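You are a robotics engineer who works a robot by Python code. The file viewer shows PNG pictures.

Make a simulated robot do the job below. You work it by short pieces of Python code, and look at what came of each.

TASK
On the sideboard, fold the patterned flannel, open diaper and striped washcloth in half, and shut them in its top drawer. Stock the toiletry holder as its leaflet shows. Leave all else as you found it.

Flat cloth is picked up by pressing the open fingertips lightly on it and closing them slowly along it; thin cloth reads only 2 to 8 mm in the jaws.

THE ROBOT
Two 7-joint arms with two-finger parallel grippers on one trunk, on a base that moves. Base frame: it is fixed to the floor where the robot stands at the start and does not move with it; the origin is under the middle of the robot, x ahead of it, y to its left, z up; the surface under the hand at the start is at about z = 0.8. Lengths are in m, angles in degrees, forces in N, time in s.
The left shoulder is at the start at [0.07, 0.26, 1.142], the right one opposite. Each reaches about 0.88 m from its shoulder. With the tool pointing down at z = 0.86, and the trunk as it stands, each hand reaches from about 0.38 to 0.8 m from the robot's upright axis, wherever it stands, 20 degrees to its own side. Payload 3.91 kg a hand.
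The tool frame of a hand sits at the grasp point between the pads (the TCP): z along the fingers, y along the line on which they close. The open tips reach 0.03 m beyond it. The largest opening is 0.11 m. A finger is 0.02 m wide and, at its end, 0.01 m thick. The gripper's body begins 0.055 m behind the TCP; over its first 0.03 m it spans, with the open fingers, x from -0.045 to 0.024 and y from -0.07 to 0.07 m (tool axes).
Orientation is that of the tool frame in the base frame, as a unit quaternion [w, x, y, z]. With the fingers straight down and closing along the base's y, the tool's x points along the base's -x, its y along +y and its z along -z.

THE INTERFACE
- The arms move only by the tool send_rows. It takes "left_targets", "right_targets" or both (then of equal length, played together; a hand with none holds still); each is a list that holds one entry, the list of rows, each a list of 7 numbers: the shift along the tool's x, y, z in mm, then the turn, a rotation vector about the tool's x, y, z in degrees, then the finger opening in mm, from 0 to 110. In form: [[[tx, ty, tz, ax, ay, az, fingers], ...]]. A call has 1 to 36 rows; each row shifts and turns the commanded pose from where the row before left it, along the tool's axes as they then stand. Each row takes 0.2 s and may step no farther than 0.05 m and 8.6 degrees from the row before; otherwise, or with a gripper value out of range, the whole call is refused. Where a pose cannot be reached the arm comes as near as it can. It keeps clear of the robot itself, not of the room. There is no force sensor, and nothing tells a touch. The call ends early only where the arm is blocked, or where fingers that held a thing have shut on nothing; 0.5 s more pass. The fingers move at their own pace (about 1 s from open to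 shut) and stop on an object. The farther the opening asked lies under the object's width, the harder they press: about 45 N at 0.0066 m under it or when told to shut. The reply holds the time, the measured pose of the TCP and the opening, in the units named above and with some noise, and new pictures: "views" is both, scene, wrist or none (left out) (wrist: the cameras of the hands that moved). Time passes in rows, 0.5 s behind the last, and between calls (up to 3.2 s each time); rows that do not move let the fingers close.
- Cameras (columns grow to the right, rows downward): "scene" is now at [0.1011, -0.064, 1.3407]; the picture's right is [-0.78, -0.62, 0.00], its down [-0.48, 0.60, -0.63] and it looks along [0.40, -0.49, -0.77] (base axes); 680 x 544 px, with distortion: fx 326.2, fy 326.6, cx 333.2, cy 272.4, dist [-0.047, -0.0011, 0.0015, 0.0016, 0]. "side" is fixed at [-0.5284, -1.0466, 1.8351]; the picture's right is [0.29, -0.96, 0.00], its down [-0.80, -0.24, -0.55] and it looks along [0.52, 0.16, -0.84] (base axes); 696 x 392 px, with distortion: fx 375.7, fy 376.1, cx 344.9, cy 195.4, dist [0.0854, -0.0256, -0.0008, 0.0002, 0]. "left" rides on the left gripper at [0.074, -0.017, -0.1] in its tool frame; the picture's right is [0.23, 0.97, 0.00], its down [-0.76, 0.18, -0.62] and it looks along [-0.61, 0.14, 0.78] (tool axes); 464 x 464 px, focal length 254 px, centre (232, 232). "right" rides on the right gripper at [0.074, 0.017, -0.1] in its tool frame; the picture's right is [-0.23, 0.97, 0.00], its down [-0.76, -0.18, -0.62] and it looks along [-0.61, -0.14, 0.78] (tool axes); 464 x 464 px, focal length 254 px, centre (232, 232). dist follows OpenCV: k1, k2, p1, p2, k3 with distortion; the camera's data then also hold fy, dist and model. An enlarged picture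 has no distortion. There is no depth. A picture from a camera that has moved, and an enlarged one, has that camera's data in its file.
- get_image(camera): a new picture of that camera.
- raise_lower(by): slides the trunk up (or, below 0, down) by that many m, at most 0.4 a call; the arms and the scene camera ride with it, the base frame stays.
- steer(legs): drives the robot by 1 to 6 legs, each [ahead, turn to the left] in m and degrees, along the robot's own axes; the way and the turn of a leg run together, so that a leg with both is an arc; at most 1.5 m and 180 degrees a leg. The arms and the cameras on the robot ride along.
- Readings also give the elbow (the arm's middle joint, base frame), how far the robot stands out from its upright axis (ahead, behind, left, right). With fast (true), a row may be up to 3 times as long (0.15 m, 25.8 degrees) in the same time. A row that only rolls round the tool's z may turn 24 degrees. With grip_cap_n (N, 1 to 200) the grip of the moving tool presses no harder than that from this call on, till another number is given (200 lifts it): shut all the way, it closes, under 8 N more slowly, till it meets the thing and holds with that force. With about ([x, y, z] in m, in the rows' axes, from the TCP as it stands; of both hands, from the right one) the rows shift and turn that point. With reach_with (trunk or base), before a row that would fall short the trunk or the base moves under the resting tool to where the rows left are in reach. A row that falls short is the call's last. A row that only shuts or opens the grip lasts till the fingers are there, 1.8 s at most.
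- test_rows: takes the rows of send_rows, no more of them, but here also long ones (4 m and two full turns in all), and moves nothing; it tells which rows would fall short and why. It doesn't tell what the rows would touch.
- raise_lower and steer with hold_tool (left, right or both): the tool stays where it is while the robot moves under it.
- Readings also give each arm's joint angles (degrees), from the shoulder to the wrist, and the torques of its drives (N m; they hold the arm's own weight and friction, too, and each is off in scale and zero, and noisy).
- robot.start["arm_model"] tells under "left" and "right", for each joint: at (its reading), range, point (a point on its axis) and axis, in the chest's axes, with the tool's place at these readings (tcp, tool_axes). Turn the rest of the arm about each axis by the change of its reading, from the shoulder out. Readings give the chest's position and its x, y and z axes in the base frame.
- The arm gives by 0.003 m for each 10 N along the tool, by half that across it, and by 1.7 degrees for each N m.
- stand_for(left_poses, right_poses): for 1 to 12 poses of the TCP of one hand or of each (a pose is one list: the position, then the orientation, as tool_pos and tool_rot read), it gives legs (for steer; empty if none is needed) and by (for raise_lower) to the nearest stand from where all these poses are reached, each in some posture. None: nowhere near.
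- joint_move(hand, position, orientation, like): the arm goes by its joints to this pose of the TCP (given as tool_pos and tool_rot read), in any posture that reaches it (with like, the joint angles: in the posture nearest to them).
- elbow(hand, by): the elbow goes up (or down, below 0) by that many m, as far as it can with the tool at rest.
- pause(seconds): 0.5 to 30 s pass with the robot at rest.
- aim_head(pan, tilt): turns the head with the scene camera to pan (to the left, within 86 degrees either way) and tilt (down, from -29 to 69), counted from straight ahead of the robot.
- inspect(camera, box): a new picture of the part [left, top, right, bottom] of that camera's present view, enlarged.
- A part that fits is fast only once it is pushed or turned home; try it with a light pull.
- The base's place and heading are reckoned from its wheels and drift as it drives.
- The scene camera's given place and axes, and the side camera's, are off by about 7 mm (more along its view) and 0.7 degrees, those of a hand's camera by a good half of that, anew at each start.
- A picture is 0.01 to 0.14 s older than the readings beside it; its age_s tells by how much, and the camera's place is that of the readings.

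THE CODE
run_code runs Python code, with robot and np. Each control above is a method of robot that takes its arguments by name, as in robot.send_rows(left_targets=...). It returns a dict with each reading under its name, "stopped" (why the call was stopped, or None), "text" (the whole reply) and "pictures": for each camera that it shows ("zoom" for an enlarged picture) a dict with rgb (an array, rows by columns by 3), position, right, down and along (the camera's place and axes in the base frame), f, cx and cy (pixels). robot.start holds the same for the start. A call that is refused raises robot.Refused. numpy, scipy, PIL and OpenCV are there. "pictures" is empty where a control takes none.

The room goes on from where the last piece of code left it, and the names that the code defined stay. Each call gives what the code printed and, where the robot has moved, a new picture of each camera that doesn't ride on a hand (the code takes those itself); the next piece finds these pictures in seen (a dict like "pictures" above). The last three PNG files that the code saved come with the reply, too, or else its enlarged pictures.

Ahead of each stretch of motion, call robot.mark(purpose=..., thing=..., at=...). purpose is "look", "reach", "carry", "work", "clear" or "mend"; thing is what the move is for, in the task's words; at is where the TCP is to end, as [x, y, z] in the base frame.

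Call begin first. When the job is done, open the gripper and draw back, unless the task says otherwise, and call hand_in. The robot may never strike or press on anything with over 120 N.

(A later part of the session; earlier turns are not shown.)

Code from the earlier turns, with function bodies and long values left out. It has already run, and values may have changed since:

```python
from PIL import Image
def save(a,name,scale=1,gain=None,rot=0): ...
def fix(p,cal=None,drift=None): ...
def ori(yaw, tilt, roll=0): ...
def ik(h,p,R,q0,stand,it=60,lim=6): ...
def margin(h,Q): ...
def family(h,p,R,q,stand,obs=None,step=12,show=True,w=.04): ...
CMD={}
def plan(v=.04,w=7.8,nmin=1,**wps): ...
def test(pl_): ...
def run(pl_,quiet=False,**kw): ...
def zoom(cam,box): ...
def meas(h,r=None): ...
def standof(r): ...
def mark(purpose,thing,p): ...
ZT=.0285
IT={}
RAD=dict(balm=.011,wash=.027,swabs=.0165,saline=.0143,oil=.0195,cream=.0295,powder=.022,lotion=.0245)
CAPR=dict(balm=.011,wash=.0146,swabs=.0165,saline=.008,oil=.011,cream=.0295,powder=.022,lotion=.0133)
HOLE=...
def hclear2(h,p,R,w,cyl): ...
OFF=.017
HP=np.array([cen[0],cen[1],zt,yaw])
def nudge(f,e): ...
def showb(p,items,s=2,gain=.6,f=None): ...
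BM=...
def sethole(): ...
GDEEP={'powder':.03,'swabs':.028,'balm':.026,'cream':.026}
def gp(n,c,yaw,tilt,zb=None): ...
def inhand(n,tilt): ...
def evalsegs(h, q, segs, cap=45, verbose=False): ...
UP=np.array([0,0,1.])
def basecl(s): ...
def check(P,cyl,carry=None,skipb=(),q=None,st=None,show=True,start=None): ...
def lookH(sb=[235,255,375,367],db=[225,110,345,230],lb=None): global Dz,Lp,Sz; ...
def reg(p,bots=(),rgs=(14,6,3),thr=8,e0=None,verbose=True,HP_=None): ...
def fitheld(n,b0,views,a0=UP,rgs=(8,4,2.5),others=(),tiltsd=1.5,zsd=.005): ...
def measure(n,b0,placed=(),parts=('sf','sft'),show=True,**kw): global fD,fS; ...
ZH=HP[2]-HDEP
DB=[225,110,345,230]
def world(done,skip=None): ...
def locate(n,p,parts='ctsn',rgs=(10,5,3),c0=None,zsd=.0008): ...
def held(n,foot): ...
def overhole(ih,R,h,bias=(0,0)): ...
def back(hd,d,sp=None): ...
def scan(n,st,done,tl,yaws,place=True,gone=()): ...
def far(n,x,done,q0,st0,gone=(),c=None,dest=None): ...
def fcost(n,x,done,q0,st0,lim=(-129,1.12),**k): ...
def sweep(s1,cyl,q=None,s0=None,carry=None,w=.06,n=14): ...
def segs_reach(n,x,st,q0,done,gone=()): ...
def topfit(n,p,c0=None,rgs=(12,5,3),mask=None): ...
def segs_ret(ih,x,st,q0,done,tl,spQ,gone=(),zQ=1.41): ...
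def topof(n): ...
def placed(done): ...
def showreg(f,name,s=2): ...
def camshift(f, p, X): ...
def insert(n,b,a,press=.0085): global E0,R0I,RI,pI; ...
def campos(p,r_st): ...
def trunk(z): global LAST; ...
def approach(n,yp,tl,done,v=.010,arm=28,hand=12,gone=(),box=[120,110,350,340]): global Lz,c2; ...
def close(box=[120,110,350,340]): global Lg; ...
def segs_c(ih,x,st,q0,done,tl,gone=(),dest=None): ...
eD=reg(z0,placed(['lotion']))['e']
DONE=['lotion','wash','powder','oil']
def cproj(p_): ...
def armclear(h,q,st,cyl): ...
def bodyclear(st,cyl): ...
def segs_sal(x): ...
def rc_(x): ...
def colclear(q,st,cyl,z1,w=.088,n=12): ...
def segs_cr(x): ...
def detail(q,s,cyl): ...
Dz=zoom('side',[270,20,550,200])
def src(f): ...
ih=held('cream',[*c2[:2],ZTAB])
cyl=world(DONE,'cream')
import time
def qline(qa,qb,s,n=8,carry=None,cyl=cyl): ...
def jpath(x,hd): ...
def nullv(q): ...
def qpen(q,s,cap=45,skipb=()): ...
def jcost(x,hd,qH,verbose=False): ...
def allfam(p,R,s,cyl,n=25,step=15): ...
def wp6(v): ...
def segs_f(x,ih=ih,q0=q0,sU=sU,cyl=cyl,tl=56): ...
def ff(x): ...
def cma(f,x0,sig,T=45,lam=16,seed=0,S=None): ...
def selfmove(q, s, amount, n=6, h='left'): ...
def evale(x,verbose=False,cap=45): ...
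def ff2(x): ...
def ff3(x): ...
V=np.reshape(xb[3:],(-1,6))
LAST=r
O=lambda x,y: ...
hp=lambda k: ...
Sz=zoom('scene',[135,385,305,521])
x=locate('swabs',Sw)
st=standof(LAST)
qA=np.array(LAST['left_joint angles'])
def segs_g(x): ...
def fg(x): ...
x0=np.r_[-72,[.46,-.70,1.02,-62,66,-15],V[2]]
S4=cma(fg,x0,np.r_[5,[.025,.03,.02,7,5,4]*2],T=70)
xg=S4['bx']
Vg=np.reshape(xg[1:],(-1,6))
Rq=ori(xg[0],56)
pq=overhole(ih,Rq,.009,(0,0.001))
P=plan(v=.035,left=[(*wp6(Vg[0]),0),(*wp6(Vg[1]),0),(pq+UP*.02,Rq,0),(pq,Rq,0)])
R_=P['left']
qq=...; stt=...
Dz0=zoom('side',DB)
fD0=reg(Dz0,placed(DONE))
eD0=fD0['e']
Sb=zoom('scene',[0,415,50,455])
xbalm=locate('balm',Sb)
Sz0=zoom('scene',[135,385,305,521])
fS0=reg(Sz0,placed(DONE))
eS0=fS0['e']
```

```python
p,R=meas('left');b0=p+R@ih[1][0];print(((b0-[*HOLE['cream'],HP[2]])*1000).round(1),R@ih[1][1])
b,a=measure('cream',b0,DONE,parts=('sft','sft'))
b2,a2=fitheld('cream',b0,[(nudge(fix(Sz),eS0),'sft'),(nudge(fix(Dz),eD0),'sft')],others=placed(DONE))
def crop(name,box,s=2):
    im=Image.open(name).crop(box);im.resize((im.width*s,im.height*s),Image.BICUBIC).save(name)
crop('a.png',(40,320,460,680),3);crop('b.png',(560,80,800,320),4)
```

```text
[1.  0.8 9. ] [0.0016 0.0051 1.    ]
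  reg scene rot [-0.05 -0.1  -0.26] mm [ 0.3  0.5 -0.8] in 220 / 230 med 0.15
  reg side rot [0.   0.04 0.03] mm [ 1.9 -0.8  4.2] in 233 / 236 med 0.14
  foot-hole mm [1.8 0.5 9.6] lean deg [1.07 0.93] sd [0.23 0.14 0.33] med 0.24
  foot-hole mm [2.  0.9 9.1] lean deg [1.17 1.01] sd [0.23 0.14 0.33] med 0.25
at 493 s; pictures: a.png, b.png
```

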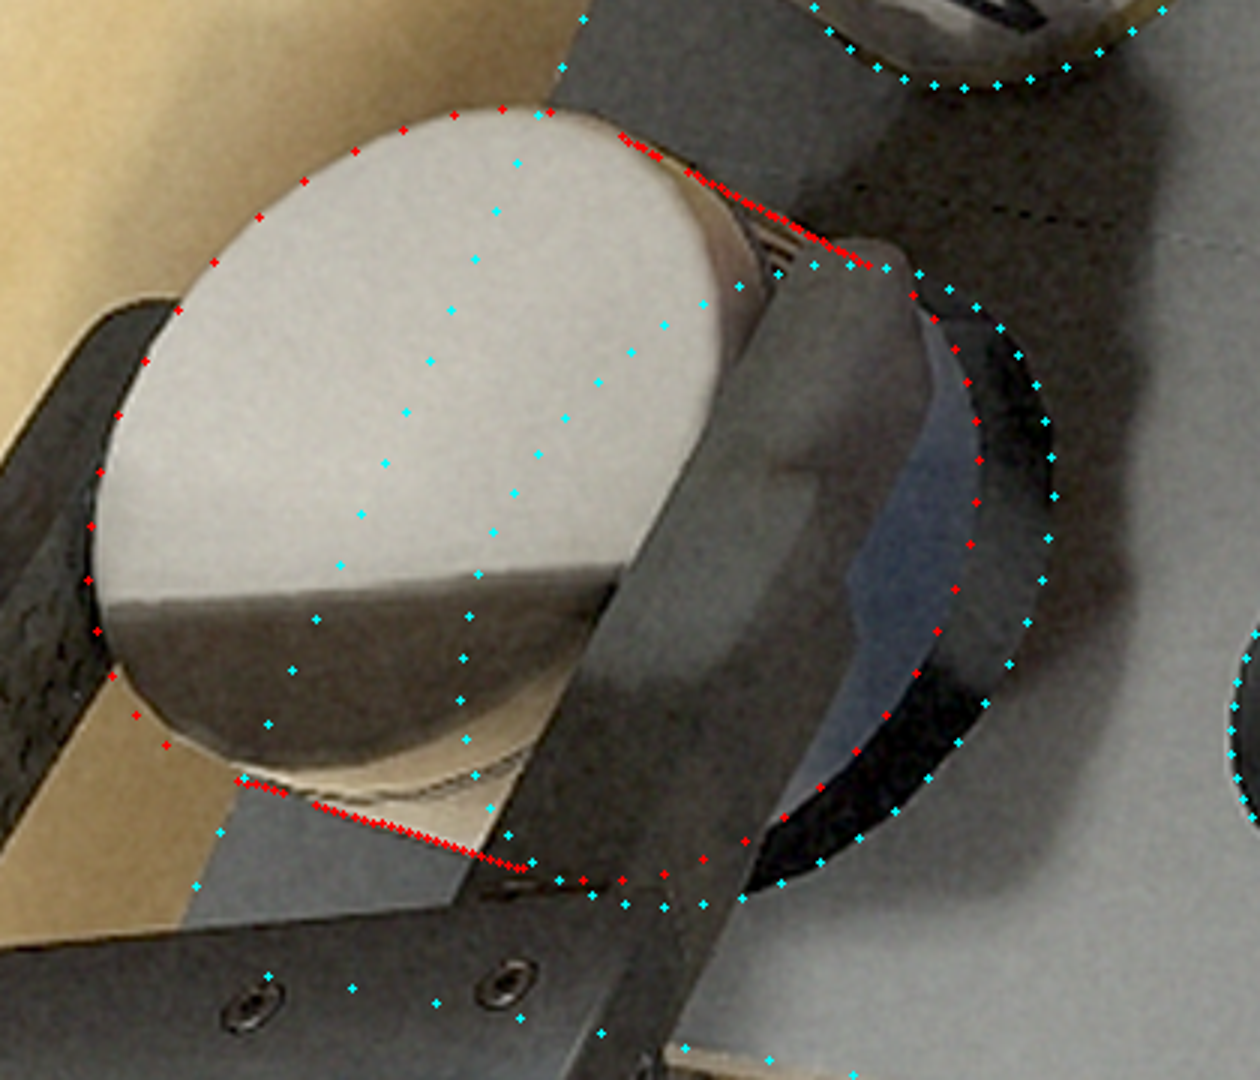

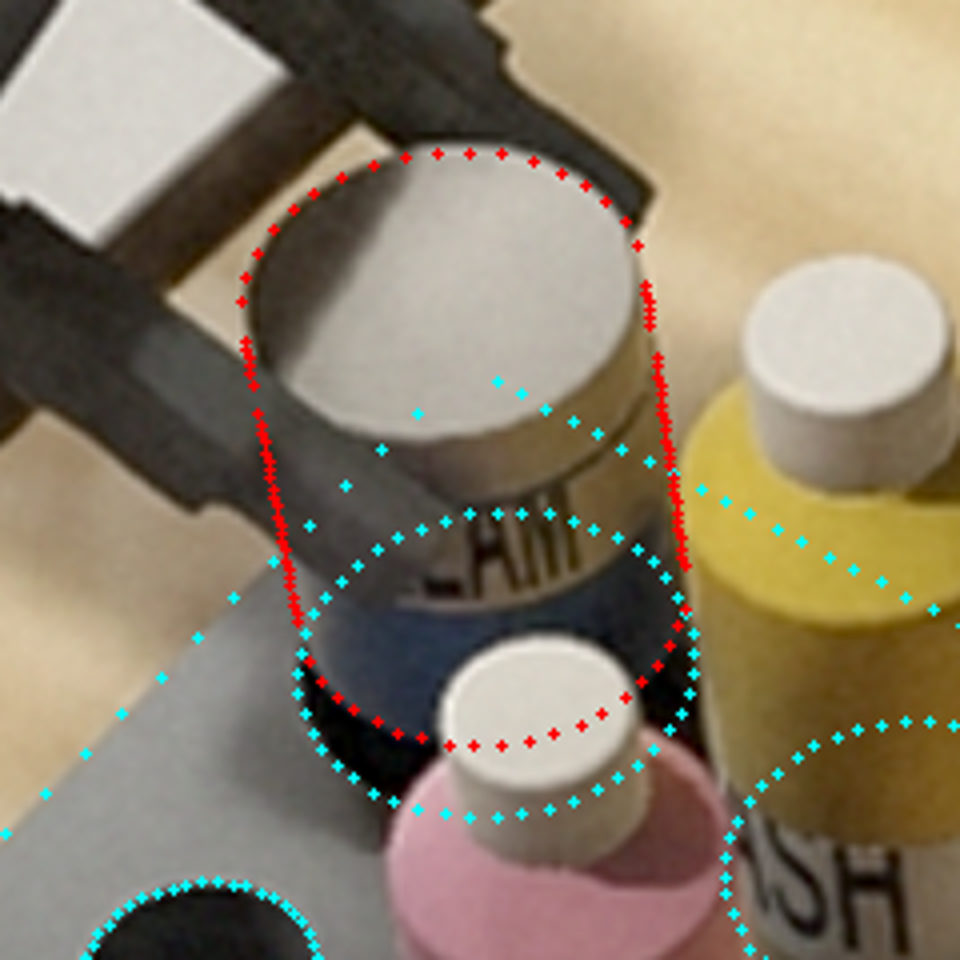

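```python
n='cream';b=(b+b2)/2;a=(a+a2)/2;a/=np.linalg.norm(a)
ft=insert(n,b,a);print(LAST['left_joint angles'],LAST['left_grip_width'])
lookH(sb=[135,385,305,521],db=DB)
```

```text
entered err [ 0.3 -0.1 -0.1] dF [ 0.4 -0.7 -0.8]
pressed foot [  0.   -0.3 -27.1] dF [ 0.1  3.5 28.1]
eased [ -0.   -0.8 -26.7] [-1.   1.   6.7]
[-49.5, 28.0, -23.5, 112.3, 40.4, -9.6, -157.0] 0.0559
at 496 s; pictures: scene, side, a.png, b.png, c.png
```

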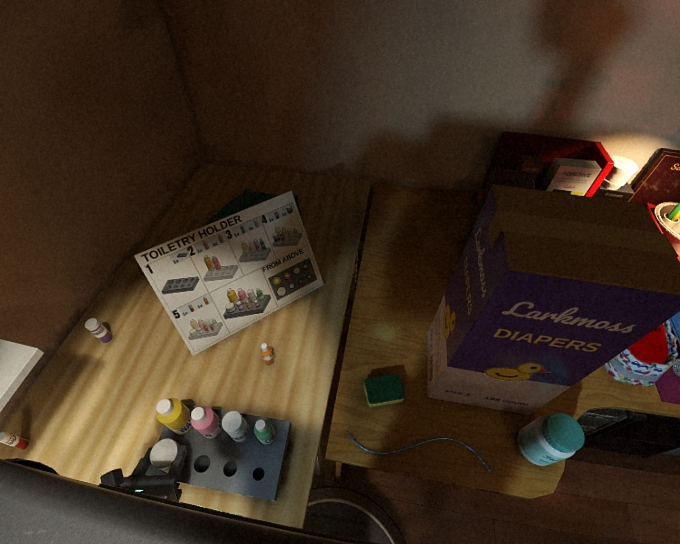

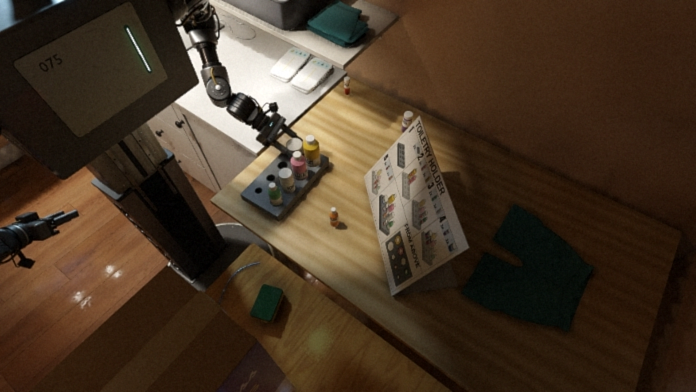

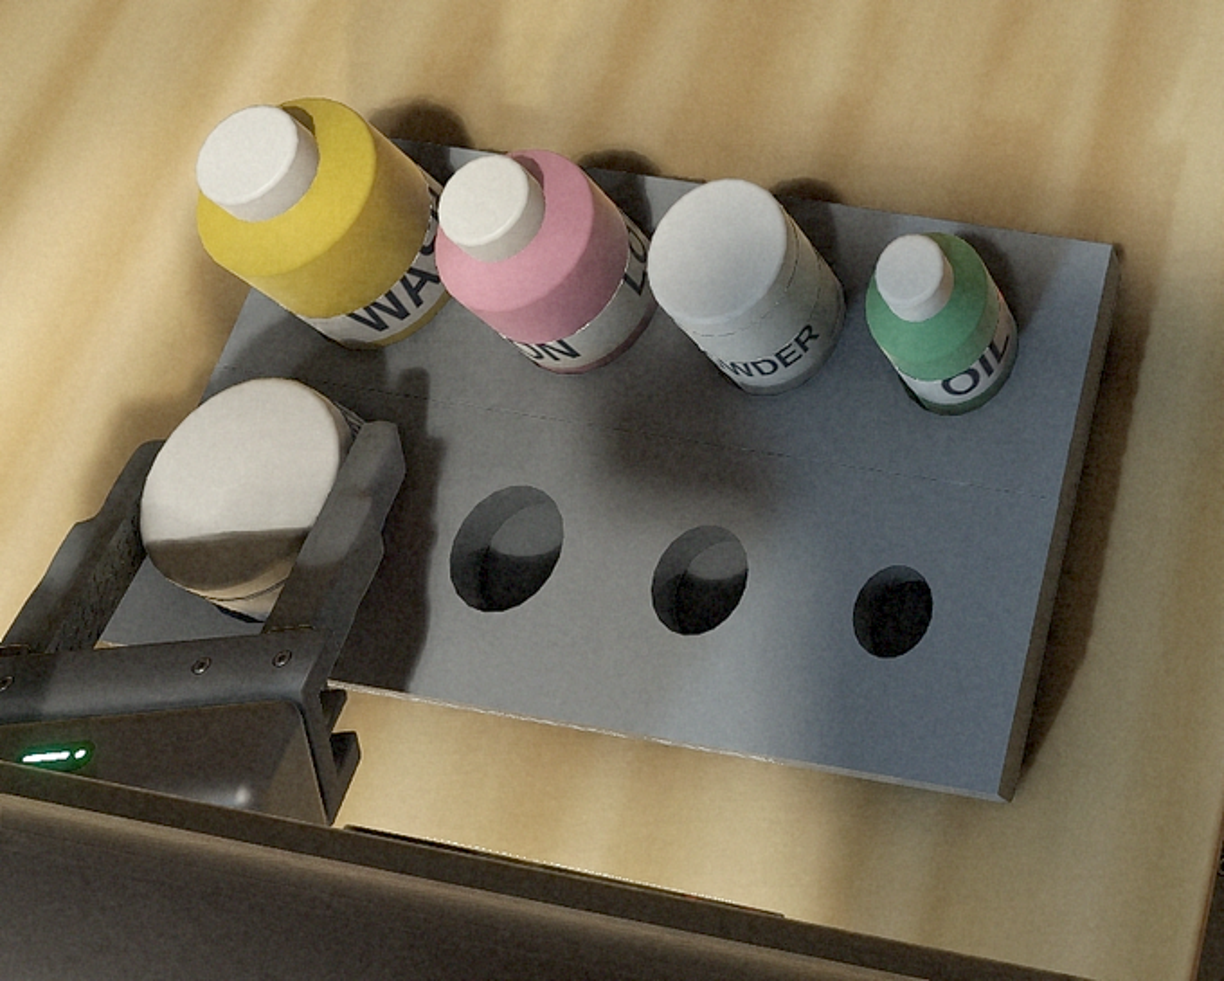

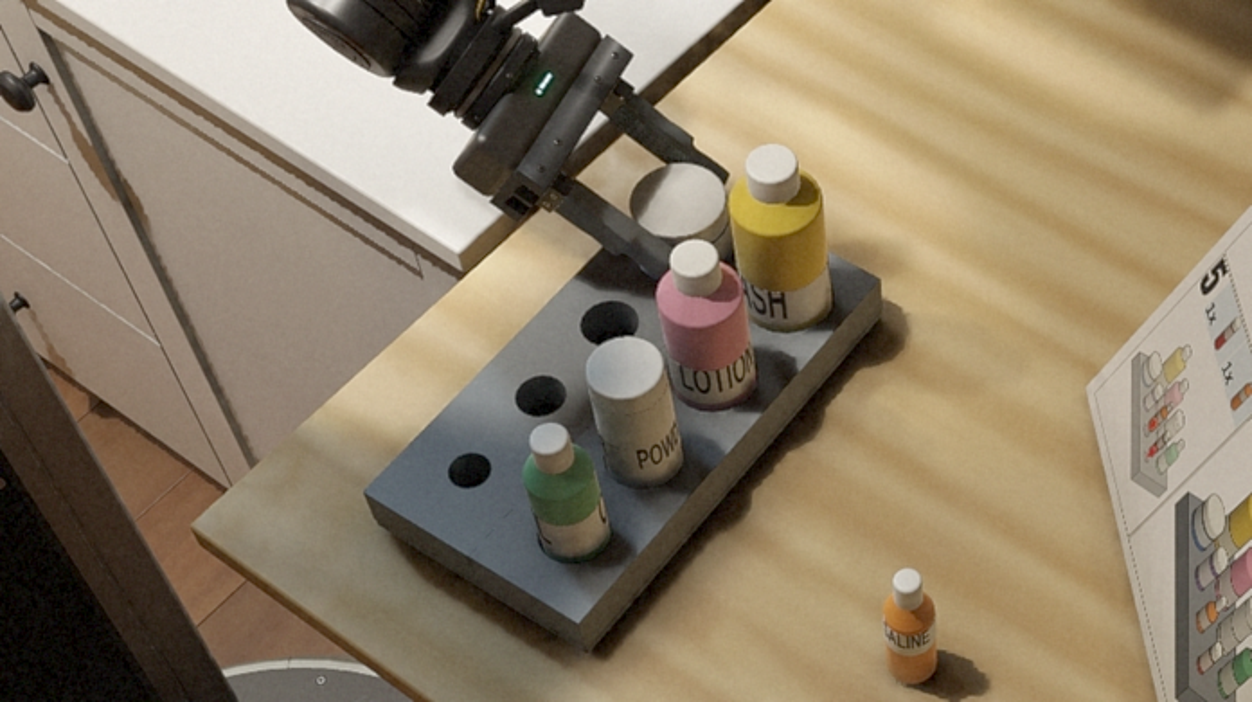

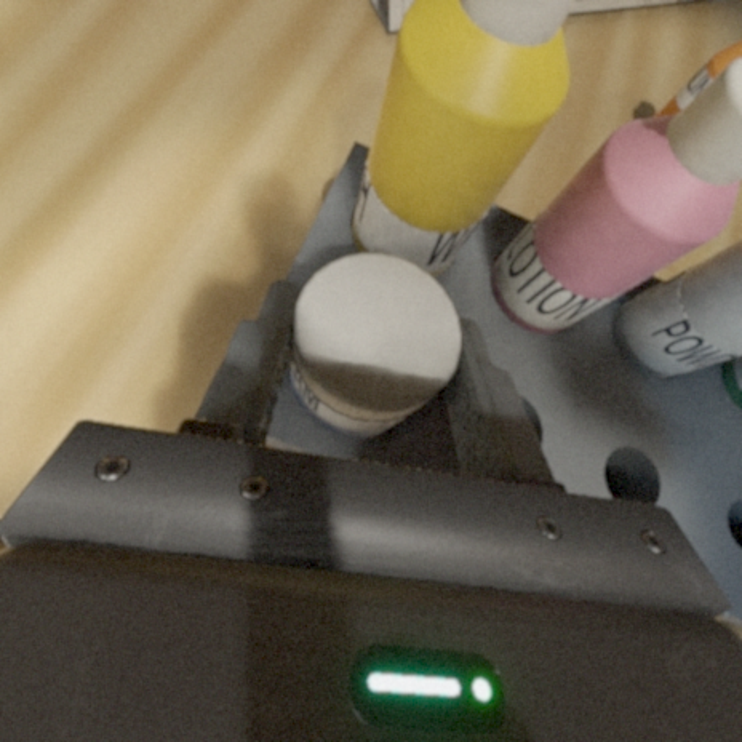

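```python
IT['balm'][:2]=xbalm[:2]
DONE=['lotion','wash','powder','oil','cream'];st=standof(LAST);qA=np.array(LAST['left_joint angles']);print(st)
def fam2(n,c,st,done,yaw,tilt,place,top=2):
    cy=world(done,n);p,R=gp(n,c,yaw,tilt,ZH if place else None);hc_=hclear2('left',p,R,2*CAPR[n]+(.007 if place else .028),cy)
    r=allfam(p,R,st,cy,n=8);return [(round(hc_[0]*1000),hc_[1])]+r[:top]
for tl_ in (8,12):
  for y in (-75,-60,-45,-30,-15,0,15):print('pick',tl_,y,fam2('swabs',IT['swabs'][:2],st,DONE,y,tl_,False,1))
for y in (-210,-195,-180,-90,-60,-45,-30,-15,0,15,30):print('place',y,fam2('swabs',HOLE['swabs'],st,DONE,y,10,True,2))
```

```text
[0.059597255770927046, -0.3313573163529318, -87.78008987776343, 1.4082]
pick 8 -75 [(61, 'tab'), (44, 44, 'towel', 19, [52, 33, 78, 21, 57, -43, 68], [0.56, -0.63, 1.23])]
pick 8 -60 [(61, 'tab'), (49, 49, 'towel', 20, [54, 32, 86, 22, 59, -34, 76], [0.56, -0.63, 1.23])]
pick 8 -45 [(61, 'tab'), (53, 53, 'towel', 22, [57, 32, 96, 24, 60, -23, 83], [0.56, -0.64, 1.24])]
pick 8 -30 [(57, 'wall'), (57, 57, 'towel', 21, [57, 32, 94, 23, 60, -22, 100], [0.56, -0.64, 1.24])]
pick 8 -15 [(54, 'wall'), (55, 55, 'towel', 25, [63, 34, 121, 27, 55, 3, 95], [0.57, -0.64, 1.26])]
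pick 8 0 [(56, 'wall'), (49, 54, 'towel', 16, [64, 35, 131, 27, 52, 13, 103], [0.57, -0.64, 1.26])]
pick 8 15 [(61, 'tab'), (48, 48, 'towel', 17, [66, 49, -130, 32, -40, 26, 18], [0.6, -0.62, 1.28])]
pick 12 -75 [(51, 'shelf'), (46, 46, 'shelf', 25, [54, 30, 91, 30, 59, -38, 54], [0.55, -0.63, 1.23])]
pick 12 -60 [(56, 'shelf'), (53, 53, 'shelf', 26, [64, 32, 121, 38, 55, -10, 43], [0.56, -0.65, 1.26])]
pick 12 -45 [(61, 'tab'), (60, 60, 'shelf', 29, [62, 29, 113, 40, 55, -14, 64], [0.54, -0.66, 1.25])]
pick 12 -30 [(61, 'tab'), (60, 61, 'shelf', 26, [55, 25, 91, 37, 58, -29, 97], [0.52, -0.66, 1.22])]
pick 12 -15 [(61, 'tab'), (60, 75, 'shelf', 25, [66, 28, 122, 41, 49, 0, 87], [0.54, -0.67, 1.26])]
pick 12 0 [(61, 'tab'), (46, 49, 'towel', 15, [69, 52, -132, 44, -37, 15, 8], [0.62, -0.61, 1.3])]
pick 12 15 [(61, 'tab'), (60, 64, 'towel', 20, [62, 33, 115, 22, 56, 7, 132], [0.56, -0.64, 1.25])]
place -210 [(9, 'lotion'), (39, 39, 'towel', 13, [65, 53, -133, 127, -33, -37, -159], [0.62, -0.59, 1.29]), (22, 22, 'towel', 12, [58, 57, -122, 127, -40, -37, -160], [0.63, -0.57, 1.27])]
place -195 [(9, 'lotion'), (30, 30, 'towel', 16, [61, 57, -129, 128, -32, -39, -149], [0.63, -0.57, 1.28]), (21, 46, 'towel', 7, [68, 53, -140, 128, -24, -39, -148], [0.62, -0.6, 1.29])]
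place -180 [(13, 'lotion'), (29, 29, 'towel', 16, [61, 58, -131, 128, -26, -42, -138], [0.64, -0.56, 1.28]), (26, 86, 'wash', 9, [66, -8, 138, 128, 73, -44, -128], [0.31, -0.73, 1.23])]
place -90 [(12, 'cream'), (12, 12, 'towel', 11, [57, 52, -136, 132, -18, -66, -49], [0.61, -0.58, 1.25]), (6, 107, 'chest', 2, [59, -11, 139, 132, 82, -66, -48], [0.28, -0.7, 1.2])]
place -60 [(10, 'cream'), (35, 43, 'chest', 12, [-38, 4, 2, 132, 0, -86, -151], [0.34, -0.18, 1.09]), (35, 72, 'chest', 12, [-37, 11, -5, 132, 10, -86, -151], [0.39, -0.19, 1.09])]
place -45 [(13, 'cream'), (36, 65, 'shelf', 12, [-34, 25, -18, 132, 13, -89, -121], [0.47, -0.22, 1.1]), (36, 94, 'chest', 12, [-35, 19, -10, 132, 3, -89, -120], [0.43, -0.2, 1.1])]
place -30 [(19, 'cream'), (37, 51, 'chest', 12, [-34, 5, 5, 132, -25, -92, -99], [0.35, -0.2, 1.08]), (37, 79, 'chest', 12, [-34, 12, -2, 132, -14, -92, -99], [0.39, -0.2, 1.09])]
place -15 [(17, 'lotion'), (39, 52, 'shelf', 13, [-29, 27, -22, 131, 11, -96, -85], [0.48, -0.24, 1.1]), (39, 87, 'shelf', 13, [-31, 21, -14, 131, 0, -96, -84], [0.45, -0.23, 1.09])]
place 0 [(15, 'lotion'), (41, 67, 'shelf', 14, [-28, 25, -20, 130, 10, -99, -73], [0.47, -0.25, 1.09]), (41, 97, 'chest', 14, [-30, 19, -12, 130, -1, -99, -72], [0.43, -0.23, 1.08])]
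place 15 [(13, 'lotion'), (37, 64, 'shelf', 12, [-26, 25, -23, 130, 16, -103, -62], [0.47, -0.26, 1.08]), (37, 93, 'lotion', 12, [-28, 19, -14, 130, 6, -103, -61], [0.44, -0.24, 1.08])]
place 30 [(9, 'lotion'), (29, 86, 'shelf', 10, [-26, 22, -19, 129, 16, -105, -52], [0.45, -0.26, 1.08]), (29, 90, 'lotion', 10, [-28, 16, -11, 129, 5, -105, -51], [0.41, -0.24, 1.07])]
at 496 s; pictures: none, as the robot has not moved
```

```python
n='swabs';pA,RA=CMD['left'];cylA=world(DONE);cylS=world(DONE,n)
def segs_r(x,tl_=11):
    V=np.reshape(x[1:],(-1,6));pg,Rg=gp(n,IT[n][:2],x[0],tl_)
    return [dict(name='up',st=st,cyl=world(DONE,'cream'),w=.068,n=2,wps=[(pA+UP*.04,RA)]),dict(name='reach',st=st,cyl=cylA,w=.064,n=18,wps=[wp6(v) for v in V]+[(pg+UP*.05,Rg)]),dict(name='down',st=st,cyl=cylS,w=.062,n=2,wps=[(pg,Rg)])]
def fr(x):return evalsegs('left',qA,segs_r(x),cap=50)[0]
x0=np.r_[-40,[.53,-.52,.95,-45,40,-8],[.58,-.68,.97,-35,20,0]]
evalsegs('left',qA,segs_r(x0),verbose=True)
S5=cma(fr,x0,np.r_[15,[.03,.03,.025,15,10,8]*2],T=80);xr=S5['bx'];print(S5['k'],S5['bf'],xr.round(3));evalsegs('left',qA,segs_r(xr),verbose=True)
```

```text
up [-87.78   1.41] [ -53.   29.  -23.  121.   42.  -13. -161.] worst 33 lim7 elb [ 0.49 -0.13  1.18]
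    reach [-87.78   1.41] [  24.   26.   45.   63.  -11.  -87. -172.] worst -74 arm-planter elb [ 0.52 -0.54  1.12]
    down [-87.78   1.41] [  24.   27.   43.   53.  -10.  -77. -172.] worst -31 arm-shelf elb [ 0.52 -0.53  1.12]
112 59.6669237308697 [ 53.847   0.553  -0.509   0.917 -30.004  49.213 -19.724   0.592  -0.723   0.904 -13.315  11.714 -12.417]
    up [-87.78   1.41] [ -53.   29.  -23.  121.   42.  -13. -161.] worst 33 lim7 elb [ 0.49 -0.13  1.18]
    reach [-87.78   1.41] [  44.   31.   24.   30.   50.  -80. -126.] worst 25 arm-leaflet elb [ 0.54 -0.62  1.2 ]
    down [-87.78   1.41] [  46.   33.   28.   15.   31.  -68. -109.] worst 34 arm-shelf elb [ 0.55 -0.63  1.21]
at 496 s; pictures: none, as the robot has not moved
```

```python
def segs_r(x):
    V=np.reshape(x[2:],(-1,6));pg,Rg=gp(n,IT[n][:2],x[0],x[1])
    return [dict(name='up',st=st,cyl=world(DONE,'cream'),w=.068,n=1,wps=[(pA+UP*.035,RA)]),dict(name='reach',st=st,cyl=cylA,w=.064,n=18,wps=[wp6(v) for v in V]+[(pg+UP*.045,Rg)]),dict(name='down',st=st,cyl=cylS,w=.062,n=2,wps=[(pg,Rg)])]
def fr(x):return evalsegs('left',qA,segs_r(x),cap=55)[0]+max(0,x[1]-13)**2*5
out=[]
for x0 in (np.r_[20,13,[.53,-.51,.93,-30,45,-18],[.57,-.66,.93,0,15,-12],[.68,-.74,.93,15,12,-5]],np.r_[-15,13,[.5,-.5,.95,-30,35,-15],[.55,-.65,.96,20,10,-10],[.68,-.74,.94,20,15,0]],np.r_[30,13,[.5,-.5,.96,-20,30,-10],[.52,-.65,.99,60,0,0],[.68,-.74,.94,60,10,0]]):
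    S5=cma(fr,x0,np.r_[15,1.5,[.025,.025,.02,15,8,8]*3],T=70);xr=S5['bx'];print(S5['k'],S5['bf'],xr.round(3).tolist());evalsegs('left',qA,segs_r(xr),verbose=True);out.append(S5)
```

```text
100 82.22183505031357 [49.889, 12.758, 0.578, -0.56, 0.914, -25.204, 40.847, -31.009, 0.548, -0.627, 0.914, -27.076, 23.478, -2.233, 0.643, -0.743, 0.881, 30.218, 1.736, 5.303]
    up [-87.78   1.41] [ -53.   29.  -23.  120.   42.  -13. -160.] worst 35 lim7 elb [ 0.49 -0.13  1.18]
    reach [-87.78   1.41] [  43.   30.   22.   30.   49.  -80. -127.] worst 26 arm-leaflet elb [ 0.53 -0.62  1.19]
    down [-87.78   1.41] [  45.   32.   26.   17.   33.  -68. -113.] worst 33 arm-shelf elb [ 0.54 -0.63  1.21]
88 392.98652189206655 [-47.369, 10.723, 0.459, -0.519, 0.957, -40.03, -9.145, -4.31, 0.517, -0.72, 0.987, -25.891, 23.197, -1.559, 0.683, -0.731, 0.941, 24.324, 27.476, -22.812]
    up [-87.78   1.41] [ -53.   29.  -23.  120.   42.  -13. -160.] worst 35 lim7 elb [ 0.49 -0.13  1.18]
    reach [-87.78   1.41] [  80.   62. -135.   59.  -31.   12.  -39.] worst 14 arm-planter elb [ 0.66 -0.57  1.35]
    down [-87.78   1.41] [  70.   58. -134.   50.  -25.   16.  -37.] worst 35 arm-towel elb [ 0.64 -0.58  1.31]
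87 60.85472540709297 [45.811, 10.209, 0.548, -0.49, 0.92, -26.748, 36.692, -20.918, 0.587, -0.694, 0.878, 19.118, 8.07, 16.451, 0.781, -0.82, 0.968, 107.735, -32.952, -9.57]
    up [-87.78   1.41] [ -53.   29.  -23.  120.   42.  -13. -160.] worst 35 lim7 elb [ 0.49 -0.13  1.18]
    reach [-87.78   1.41] [  47.   30.   31.   25.   56.  -71. -143.] worst 36 lim1 elb [ 0.53 -0.64  1.21]
    down [-87.78   1.41] [  47.   32.   33.   14.   39.  -64. -126.] worst 37 lim4 elb [ 0.55 -0.63  1.22]
at 496 s; pictures: none, as the robot has not moved
```

```python
SEEDB=[np.array(x,float) for x in ([-35,15,-10,125,0,-60,-150],[-30,20,-14,131,0,-96,-84],[-45,25,-20,120,40,-20,-155],[60,55,-130,125,-30,-40,-140],[-40,0,20,125,-20,-40,150],[60,-8,135,128,73,-44,-128])]
def best(n,c,s,done,yaw,tilt,place,seeds=SEEDB):
    cy=world(done,n);p,R=gp(n,c,yaw,tilt,ZH if place else None);hc_=hclear2('left',p,R,2*CAPR[n]+(.007 if place else .028),cy)
    if hc_[0]<.003:return None
    out=[]
    for q in seeds:
        q,e=ik('left',p,R,q.copy(),s,40,lim=1)
        if e<1e-3 and all(abs(q-x).max()>16 for x in out):out+=family('left',p,R,q,s,show=False,step=12)+[q]
    res=[]
    for q in out:
        (d,nm),S=armclear('left',q,s,cy);m=margin('left',q[None]);res.append((round(min(d*1000,m*3,hc_[0]*4000,60)),round(d*1000),nm,round(m),round(hc_[0]*1000),q.round().astype(int).tolist()))
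    return max(res) if res else None
for tl_ in (15,20,25,30,40,50):
    print('swabs place tilt',tl_)
    for y in (-90,-75,-60,-45,-30,-15,0):
        r=best('swabs',HOLE['swabs'],st,DONE,y,tl_,True)
        if r and r[0]>20:print('   ',y,r)
```

```text
swabs place tilt 15
    -90 (35, 57, 'shelf', 12, 12, [-32, 25, 4, 132, -72, -69, -96])
    -60 (34, 92, 'chest', 11, 10, [-36, 17, 3, 133, -49, -81, -94])
    -45 (35, 87, 'chest', 12, 12, [-34, 16, 1, 132, -48, -87, -80])
    -30 (37, 85, 'chest', 12, 18, [-32, 17, -3, 132, -40, -93, -70])
    -15 (40, 86, 'chest', 13, 18, [-30, 19, -9, 131, -28, -98, -62])
    0 (38, 38, 'shelf', 13, 17, [-24, 30, -27, 130, 1, -102, -57])
swabs place tilt 20
    -90 (35, 93, 'shelf', 12, 12, [-43, 19, 4, 132, -31, -65, -138])
    -60 (24, 44, 'chest', 8, 9, [-34, 6, -21, 133, 76, -68, 150])
    -45 (36, 68, 'shelf', 12, 12, [-28, 24, -8, 132, -71, -91, -46])
    -30 (39, 79, 'chest', 13, 18, [-29, 18, -6, 131, -60, -97, -48])
    -15 (39, 73, 'shelf', 13, 18, [-27, 23, -16, 130, -36, -102, -46])
    0 (25, 73, 'shelf', 8, 17, [-25, 24, -20, 129, -22, -107, -43])
swabs place tilt 25
    -90 (37, 104, 'chest', 12, 12, [-47, 18, 0, 132, -12, -58, -155])
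    -75 (23, 23, 'shelf', 10, 11, [51, 38, -137, 132, -51, -92, 8])
    -45 (28, 28, 'shelf', 9, 12, [-22, 31, -23, 131, -75, -97, -28])
    -30 (38, 58, 'shelf', 13, 17, [-24, 26, -19, 130, -61, -102, -33])
    -15 (24, 63, 'shelf', 8, 18, [-23, 25, -22, 129, -43, -107, -35])
swabs place tilt 30
    -90 (33, 58, 'shelf', 11, 12, [-48, 27, -14, 130, 11, -50, -161])
    -30 (21, 32, 'shelf', 7, 17, [-19, 31, -31, 128, -59, -108, -24])
swabs place tilt 40
    -90 (21, 44, 'planter', 7, 12, [-50, 32, -23, 127, 26, -33, -165])
swabs place tilt 50
    -90 (22, 32, 'planter', 7, 12, [-49, 34, -30, 121, 35, -17, -165])
at 496 s; pictures: none, as the robot has not moved
```

```python
SEEDP=[np.array(x,float) for x in ([40,30,25,40,40,-70,-130],[55,25,91,37,58,-29,97],[69,52,-132,44,-37,15,8],[30,30,-20,50,0,-50,-130])]
for y in (-45,-30,-15,0,15,30,45):
    cy=world(DONE,n);p,R=gp(n,IT[n][:2],y,22);r=allfam(p,R,st,cy,n=10,step=10);print(y,round(hclear2('left',p,R,.06,cy)[0]*1000),[x for x in r if -60<x[4][2]<70 and x[4][6]<0][:2])
def fr(x):
    x=x.copy();x[1]=22;return evalsegs('left',qA,segs_r(x),cap=55)[0]
x0=np.r_[20,22,[.55,-.5,.92,-28,42,-20],[.585,-.68,.9,0,20,-5]]
S5=cma(fr,x0,np.r_[12,1e-3,[.025,.025,.02,12,8,8]*2],T=80);xr=S5['bx'];xr[1]=22;print(S5['k'],S5['bf'],xr.round(3).tolist());evalsegs('left',qA,segs_r(xr),verbose=True)
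```

```text
-45 40 [(-23, -23, 'towel', 43, [29, 64, -53, 59, -41, -18, -68], [0.66, -0.49, 1.25]), (-27, -27, 'towel', 42, [26, 63, -45, 58, -42, -20, -72], [0.65, -0.48, 1.24])]
-30 56 [(-18, -18, 'towel', 40, [35, 63, -59, 57, -44, -23, -51], [0.65, -0.51, 1.26]), (-24, -24, 'towel', 39, [31, 62, -51, 57, -45, -25, -54], [0.65, -0.5, 1.25])]
-15 61 [(-5, -5, 'shelf', 4, [21, 22, 34, 60, 22, -70, -168], [0.48, -0.53, 1.1]), (-14, -14, 'shelf', 12, [20, 23, 33, 61, 16, -71, -160], [0.49, -0.52, 1.09])]
0 61 [(17, 17, 'shelf', 10, [26, 23, 28, 53, 35, -70, -162], [0.49, -0.56, 1.11]), (11, 11, 'shelf', 17, [24, 24, 26, 55, 30, -72, -155], [0.49, -0.55, 1.11])]
15 58 [(25, 25, 'shelf', 18, [32, 24, 25, 42, 45, -67, -154], [0.5, -0.59, 1.14]), (22, 22, 'leaflet', 11, [35, 23, 29, 40, 49, -63, -161], [0.49, -0.6, 1.14])]
30 51 [(30, 40, 'towel', 10, [50, 42, -40, 12, -54, -45, -27], [0.57, -0.62, 1.24]), (28, 28, 'towel', 14, [48, 43, -33, 16, -53, -49, -29], [0.58, -0.61, 1.23])]
45 53 [(27, 36, 'towel', 9, [47, 40, -11, 11, -33, -65, -43], [0.57, -0.62, 1.23]), (25, 25, 'leaflet', 19, [42, 30, 12, 21, 29, -72, -105], [0.53, -0.62, 1.19])]
119 102.32497773536619 [25.389, 22.0, 0.598, -0.509, 0.927, -20.85, 75.483, -34.748, 0.552, -0.723, 0.923, -46.564, 19.197, -46.949]
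    up [-87.78   1.41] [ -53.   29.  -23.  120.   42.  -13. -160.] worst 35 lim7 elb [ 0.49 -0.13  1.18]
    reach [-87.78   1.41] [  33.   28.   14.   46.   52.  -80. -146.] worst 17 arm-shelf elb [ 0.51 -0.59  1.15]
    down [-87.78   1.41] [  35.   26.   21.   36.   43.  -69. -140.] worst 21 arm-shelf elb [ 0.51 -0.6   1.15]
at 496 s; pictures: none, as the robot has not moved
```

```python
def graspoff(n,tilt):
    t=np.radians(abs(tilt));low=.01*np.sin(t)+(ZT-OFF)*np.cos(t)
    return (BM[n][3]-.002 if CAPR[n]<RAD[n]-.002 else GDEEP[n])-low
cy=world(DONE,n)
for tl_ in (-12,-20):
  for y in (75,90,105,120,135,150,165,180):
    p,R=gp(n,IT[n][:2],y,tl_);r=allfam(p,R,st,cy,n=10,step=10);print('pick',tl_,y,round(hclear2('left',p,R,.06,cy)[0]*1000),[x for x in r if -60<x[4][2] and x[4][6]<40][:1])
for tl_ in (-12,-20):
  for y in (-60,-30,0,30,60,90,120,135,150,165,180):
    p,R=gp(n,HOLE[n],y,tl_,ZH);r=allfam(p,R,st,cy,n=10,step=10);print('place',tl_,y,round(hclear2('left',p,R,.04,cy)[0]*1000),[x for x in r if -60<x[4][2]<90][:1])
```

```text
pick -12 75 51 [(27, 27, 'towel', 18, [49, 34, 71, 20, 50, -57, -133], [0.57, -0.61, 1.22])]
pick -12 90 50 [(36, 36, 'towel', 22, [52, 33, 82, 24, 56, -46, -131], [0.56, -0.62, 1.22])]
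pick -12 105 51 [(46, 46, 'towel', 25, [56, 31, 95, 29, 59, -33, -129], [0.56, -0.63, 1.23])]
pick -12 120 56 [(53, 53, 'shelf', 25, [57, 29, 99, 35, 59, -28, -120], [0.54, -0.65, 1.23])]
pick -12 135 61 [(59, 59, 'shelf', 26, [58, 27, 100, 38, 58, -25, -105], [0.53, -0.66, 1.23])]
pick -12 150 61 [(60, 63, 'shelf', 26, [56, 25, 94, 37, 58, -26, -85], [0.52, -0.66, 1.22])]
pick -12 165 61 [(60, 71, 'shelf', 21, [68, 29, 126, 42, 47, 3, -97], [0.54, -0.67, 1.27])]
pick -12 180 61 [(60, 62, 'shelf', 24, [54, 26, 79, 28, 60, -28, -41], [0.53, -0.65, 1.22])]
pick -20 75 27 [(16, 16, 'towel', 25, [48, 33, 80, 27, 49, -61, -140], [0.56, -0.61, 1.21])]
pick -20 90 24 [(21, 21, 'shelf', 15, [57, 34, 109, 32, 59, -33, -157], [0.57, -0.62, 1.24])]
pick -20 105 27 [(21, 21, 'shelf', 33, [47, 23, 82, 47, 51, -58, -118], [0.51, -0.63, 1.18])]
pick -20 120 33 [(-25, -25, 'shelf', 42, [26, 19, 59, 61, 8, -73, -41], [0.48, -0.55, 1.1])]
pick -20 135 44 [(41, 41, 'shelf', 37, [43, 16, 74, 55, 47, -54, -79], [0.47, -0.63, 1.15])]
pick -20 150 59 [(56, 56, 'shelf', 33, [46, 15, 77, 53, 51, -44, -70], [0.46, -0.65, 1.17])]
pick -20 165 61 [(60, 60, 'leaflet', 31, [52, 16, 86, 50, 53, -30, -64], [0.47, -0.67, 1.19])]
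pick -20 180 61 [(60, 61, 'leaflet', 32, [58, 18, 97, 45, 52, -14, -57], [0.48, -0.68, 1.22])]
place -12 -60 12 [(-10, -10, 'column', 1, [-17, -19, 33, 126, -19, -114, -171], [0.21, -0.31, 1.05])]
place -12 -30 8 [(7, 28, 'chest', 2, [-24, -3, 11, 126, 27, -113, -160], [0.3, -0.26, 1.05])]
place -12 0 13 [(17, 30, 'chest', 6, [-26, -2, 8, 128, 45, -109, -144], [0.31, -0.25, 1.05])]
place -12 30 16 [(-39, -39, 'shelf', 4, [-20, 44, -12, 129, -80, -49, 53], [0.58, -0.32, 1.14])]
place -12 60 14 [(32, 32, 'chest', 11, [-29, 0, -2, 131, 73, -95, -103], [0.32, -0.23, 1.06])]
place -12 90 12 [(35, 39, 'chest', 12, [-32, 3, -10, 132, 71, -86, -64], [0.33, -0.22, 1.07])]
place -12 120 9 [(35, 47, 'chest', 12, [-38, 5, 5, 132, -15, -84, 42], [0.35, -0.18, 1.09])]
place -12 135 13 [(35, 36, 'chest', 12, [-35, 1, 13, 132, -41, -88, 75], [0.33, -0.2, 1.08])]
place -12 150 19 [(37, 49, 'chest', 12, [-33, 4, 8, 132, -40, -92, 93], [0.35, -0.21, 1.08])]
place -12 165 17 [(39, 47, 'chest', 13, [-32, 4, 8, 131, -38, -97, 106], [0.34, -0.22, 1.07])]
place -12 180 16 [(42, 56, 'chest', 14, [-31, 6, 4, 130, -30, -101, 117], [0.36, -0.22, 1.07])]
place -20 -60 2 []
place -20 -30 2 [(-30, -30, 'towel', 2, [0, 53, -33, 120, -82, -28, 6], [0.62, -0.41, 1.17])]
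place -20 0 12 [(-25, -25, 'planter', 19, [5, 66, -56, 125, -47, -30, 24], [0.66, -0.41, 1.23])]
place -20 30 16 [(12, 18, 'chest', 4, [-24, -6, 14, 127, 69, -111, -145], [0.28, -0.27, 1.05])]
place -20 60 14 [(41, 52, 'shelf', 14, [-37, 25, 11, 130, -67, -52, 46], [0.48, -0.2, 1.12])]
place -20 90 12 [(35, 40, 'shelf', 12, [-43, 29, -7, 132, -16, -65, 42], [0.5, -0.18, 1.14])]
place -20 120 9 [(25, 25, 'chest', 11, [-36, 2, -16, 133, 69, -68, -30], [0.32, -0.19, 1.08])]
place -20 135 12 [(36, 53, 'shelf', 12, [-27, 26, -11, 132, -67, -91, 134], [0.48, -0.25, 1.09])]
place -20 150 18 [(39, 55, 'shelf', 13, [-27, 26, -16, 131, -47, -97, 132], [0.48, -0.25, 1.09])]
place -20 165 18 [(39, 64, 'shelf', 13, [-26, 25, -18, 130, -34, -102, 134], [0.47, -0.26, 1.08])]
place -20 180 16 [(25, 70, 'shelf', 8, [-25, 24, -20, 129, -21, -107, 137], [0.46, -0.27, 1.08])]
at 496 s; pictures: none, as the robot has not moved
```

```python
def fr(x):
    x=x.copy();x[1]=-12;return evalsegs('left',qA,segs_r(x),cap=50)[0]
x0=np.r_[150,-12,[.5,-.5,.96,-25,28,-15],[.51,-.63,.99,50,0,-10],[.62,-.72,.97,120,-12,0]]
evalsegs('left',qA,segs_r(x0),verbose=True)
S5=cma(fr,x0,np.r_[12,1e-3,[.025,.025,.02,15,8,8]*3],T=140);xr=S5['bx'].copy();xr[1]=-12;print(S5['k'],S5['bf'],xr.round(3).tolist());r_=evalsegs('left',qA,segs_r(xr),verbose=True);print(r_[2])
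```

```text
up [-87.78   1.41] [ -53.   29.  -23.  120.   42.  -13. -160.] worst 35 lim7 elb [ 0.49 -0.13  1.18]
    reach [-87.78   1.41] [ 25.  25.  40.  63.  15. -85.  -3.] worst -55 arm-column elb [ 0.51 -0.55  1.11]
    down [-87.78   1.41] [ 26.  24.  42.  54.  13. -76.  -3.] worst -9 arm-shelf elb [ 0.5  -0.55  1.12]
185 50.219457658868684 [193.76, -12.0, 0.556, -0.525, 0.916, -15.552, 22.896, -31.504, 0.451, -0.558, 0.926, 87.151, -10.57, -9.7, 0.513, -0.709, 0.908, 105.983, -16.787, -7.084]
    up [-87.78   1.41] [ -53.   29.  -23.  120.   42.  -13. -160.] worst 35 lim7 elb [ 0.49 -0.13  1.18]
    reach [-87.78   1.41] [ 41.  26.  34.  40.  61. -72.  -1.] worst 36 arm-shelf elb [ 0.51 -0.62  1.17]
    down [-87.78   1.41] [ 41.  26.  41.  32.  49. -62.   8.] worst 30 arm-shelf elb [ 0.51 -0.62  1.17]
40.46318258271767
at 496 s; pictures: none, as the robot has not moved
```

```python
def segs_rc(x):
    yp_,tl_,yq_=x[:3];V=np.reshape(x[3:],(-1,6));pg,Rg=gp(n,IT[n][:2],yp_,tl_);ih_=(n,inhand(n,tl_));Rq=ori(yq_,tl_);pq=overhole(ih_,Rq,.009)
    return [dict(name='up',st=st,cyl=world(DONE,'cream'),w=.068,n=1,wps=[(pA+UP*.035,RA)]),dict(name='reach',st=st,cyl=cylA,w=.064,n=16,wps=[wp6(v) for v in V[:2]]+[(pg+UP*.04-Rg[:,2]*.0,Rg)]),dict(name='down',st=st,cyl=cylS,w=.062,n=2,wps=[(pg,Rg)]),
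      dict(name='lift',st=st,cyl=cylS,w=.032,n=1,wps=[(pg+UP*.025,Rg)],carry=ih_,skipb=('tab',)),
      dict(name='carry',st=st,cyl=cylS,w=.032,n=14,wps=[wp6(v) for v in V[2:]]+[(pq+UP*.02,Rq)],carry=ih_),dict(name='insert',st=st,cyl=cylS,w=.04,n=2,wps=[(pq-UP*.036,Rq)])]
def frc(x):
    c,w_,T,Q=evalsegs('left',qA,segs_rc(x),cap=48);V=np.reshape(x[3:],(-1,6))
    return c+max(0,22-Q[3][3])**2*.5+(np.clip(abs(V[2:,4]-x[1])-20,0,None)**2).sum()*.2+(np.clip(abs(V[2:,5])-15,0,None)**2).sum()*.2
x0=np.r_[48,12,-10,[.553,-.509,.917,-30,49,-20],[.585,-.70,.905,-5,14,-10],[.59,-.70,.92,15,12,-5],[.53,-.52,.95,0,15,0]]
evalsegs('left',qA,segs_rc(x0),verbose=True)
sg6=np.r_[6,1.5,8,[.015,.02,.015,8,5,5]*4]
S6=cma(frc,x0,sg6,T=200);xr=S6['bx'].copy();print(S6['k'],S6['bf'],xr.round(3).tolist());r_=evalsegs('left',qA,segs_rc(xr),verbose=True);print(r_[2])
```

```text
up [-87.78   1.41] [ -53.   29.  -23.  120.   42.  -13. -160.] worst 35 lim7 elb [ 0.49 -0.13  1.18]
    reach [-87.78   1.41] [  45.   30.   27.   27.   51.  -75. -134.] worst 0 lim5 elb [ 0.53 -0.63  1.2 ]
    down [-87.78   1.41] [  46.   32.   29.   15.   36.  -66. -119.] worst 38 arm-shelf elb [ 0.54 -0.63  1.21]
    lift [-87.78   1.41] [  46.   30.   29.   22.   47.  -70. -130.] worst 39 arm-leaflet elb [ 0.54 -0.63  1.21]
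    carry [-87.78   1.41] [ -11.   46.  -53.  141.   29. -108.  -68.] worst -63 arm-planter elb [ 0.58 -0.35  1.13]
    insert [-87.78   1.41] [-14.  43. -53. 131.  34. -98. -74.] worst -37 arm-shelf elb [ 0.56 -0.33  1.12]
149 201.22697192563285 [53.377, 13.359, -6.427, 0.573, -0.512, 0.914, -28.501, 56.977, -28.145, 0.568, -0.73, 0.874, 15.918, -5.098, -7.187, 0.562, -0.682, 0.913, -20.062, 14.082, 7.199, 0.511, -0.397, 0.919, 9.075, 16.712, -8.792]
    up [-87.78   1.41] [ -53.   29.  -23.  120.   42.  -13. -160.] worst 35 lim7 elb [ 0.49 -0.13  1.18]
    reach [-87.78   1.41] [  39.   31.   20.   34.   37.  -84. -111.] worst 18 arm-shelf elb [ 0.54 -0.61  1.18]
    down [-87.78   1.41] [  43.   32.   23.   19.   26.  -72. -102.] worst 21 arm-shelf elb [ 0.54 -0.62  1.2 ]
    lift [-87.78   1.41] [  41.   31.   22.   29.   35.  -79. -110.] worst 23 arm-shelf elb [ 0.54 -0.61  1.19]
    carry [-87.78   1.41] [ -28.   24.  -17.  140.   -2. -110.  -70.] worst 10 lim4 elb [ 0.46 -0.25  1.09]
    insert [-87.78   1.41] [ -28.   25.  -19.  131.   -5. -100.  -65.] worst 25 lim4 elb [ 0.47 -0.25  1.09]
49.86455533580071
at 496 s; pictures: none, as the robot has not moved
```

```python
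SEEDC=SEEDB[:4]+[np.array(x,float) for x in ([10,20,-20,100,0,-60,-150],[30,40,-70,100,0,-40,-100])]
def sc2(n,s,done,tl_,yaws,place):
    out=[]
    for y in yaws:
        r=best(n,HOLE[n] if place else IT[n][:2],s,done,y,tl_,place,SEEDC)
        if r and r[0]>25:out.append('y%d:%d(j3 %d)'%(y,r[0],r[5][2]))
    return ' '.join(out)
D2=DONE+['swabs'];D3=D2+['saline'];t=time.time()
for d in (.1,.16,.22):
    s=back(-88,d,st[:2])+[-88,1.41];print('back',d,np.round(s,3),basecl(s))
    print('  swabs place 12',sc2('swabs',s,DONE,12,range(-120,60,20),True))
    for tl_ in (15,30,50):
        print('  saline pick',tl_,sc2('saline',s,D2,tl_,range(-140,-20,30),False));print('  saline place',tl_,sc2('saline',s,D2,tl_,range(-140,0,20),True))
    print('  balm place 50',sc2('balm',s,D3,50,range(-160,-40,20),True))
print(time.time()-t)
```

```text
back 0.1 [  0.056  -0.231 -88.      1.41 ] {'sb': 0.057, 'leg': 0.159, 'desk': 0.125}
  swabs place 12 y-120:48(j3 -130) y-100:44(j3 -129) y-80:48(j3 -129) y-60:40(j3 -17) y-40:60(j3 -126) y-20:44(j3 -124) y0:28(j3 -18)
  saline pick 15 y-140:60(j3 -126) y-110:60(j3 -116) y-80:60(j3 -116) y-50:60(j3 -118)
  saline place 15 y-140:47(j3 -131) y-120:50(j3 -127) y-100:53(j3 -121) y-80:53(j3 -5) y-60:57(j3 -2) y-40:43(j3 -30) y-20:26(j3 -138)
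  saline pick 30 y-140:60(j3 -126) y-110:60(j3 -116) y-80:60(j3 -109) y-50:60(j3 -125)
  saline place 30 y-140:29(j3 2) y-120:56(j3 4) y-100:50(j3 -14) y-80:42(j3 -133) y-60:46(j3 -39)
  saline pick 50 y-140:38(j3 -118) y-80:34(j3 -112) y-50:48(j3 -87)
  saline place 50 y-120:27(j3 -4)
  balm place 50 
back 0.16 [  0.054  -0.171 -88.      1.41 ] {'sb': 0.059, 'leg': 0.218, 'desk': 0.185}
  swabs place 12 y-120:46(j3 -127) y-100:44(j3 -125) y-80:48(j3 -125) y-60:40(j3 -132) y-40:60(j3 -122) y-20:57(j3 -128)
  saline pick 15 y-140:60(j3 -106) y-110:60(j3 -106) y-80:60(j3 -108) y-50:60(j3 -116)
  saline place 15 y-140:60(j3 -125) y-120:59(j3 -119) y-100:60(j3 -126) y-80:60(j3 -124) y-60:58(j3 -26) y-40:48(j3 -129) y-20:44(j3 -129)
  saline pick 30 y-140:60(j3 -108) y-110:60(j3 -100) y-80:60(j3 -100) y-50:60(j3 -49)
  saline place 30 y-140:31(j3 -5) y-120:60(j3 -2) y-100:60(j3 -9) y-80:59(j3 -127) y-60:53(j3 -38) y-40:34(j3 -49)
  saline pick 50 y-140:38(j3 -92) y-80:34(j3 -93) y-50:48(j3 -93)
  saline place 50 y-140:31(j3 6) y-120:41(j3 -5) y-100:29(j3 -29) y-80:42(j3 -131)
  balm place 50 y-120:31(j3 -27) y-100:29(j3 -63) y-80:43(j3 -128)
back 0.22 [  0.052  -0.111 -88.      1.41 ] {'sb': 0.061, 'leg': 0.277, 'desk': 0.245}
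  swabs place 12 y-120:37(j3 -129) y-100:42(j3 -133) y-80:48(j3 -131) y-60:40(j3 -129) y-40:60(j3 -126) y-20:60(j3 -124) y0:28(j3 -11)
  saline pick 15 y-140:59(j3 -127) y-110:60(j3 -100) y-80:60(j3 -115) y-50:60(j3 -46)
  saline place 15 y-140:53(j3 -124) y-120:60(j3 -125) y-100:60(j3 -123) y-80:60(j3 -121) y-60:60(j3 -127) y-40:59(j3 -125) y-20:50(j3 -130)
  saline pick 30 y-140:60(j3 -105) y-110:60(j3 -95) y-80:60(j3 -82) y-50:60(j3 -66)
  saline place 30 y-140:26(j3 -13) y-120:58(j3 -6) y-100:60(j3 -6) y-80:60(j3 -37) y-60:60(j3 -35) y-40:44(j3 -51)
  saline pick 50 y-140:38(j3 -98) y-80:34(j3 -93) y-50:48(j3 -86)
  saline place 50 y-140:39(j3 -2) y-120:51(j3 -6) y-100:47(j3 -29) y-80:45(j3 -132) y-60:49(j3 -124)
  balm place 50 y-120:48(j3 -27) y-100:41(j3 -51) y-80:60(j3 -124) y-60:43(j3 -121)
6.08238410949707
at 496 s; pictures: none, as the robot has not moved
```

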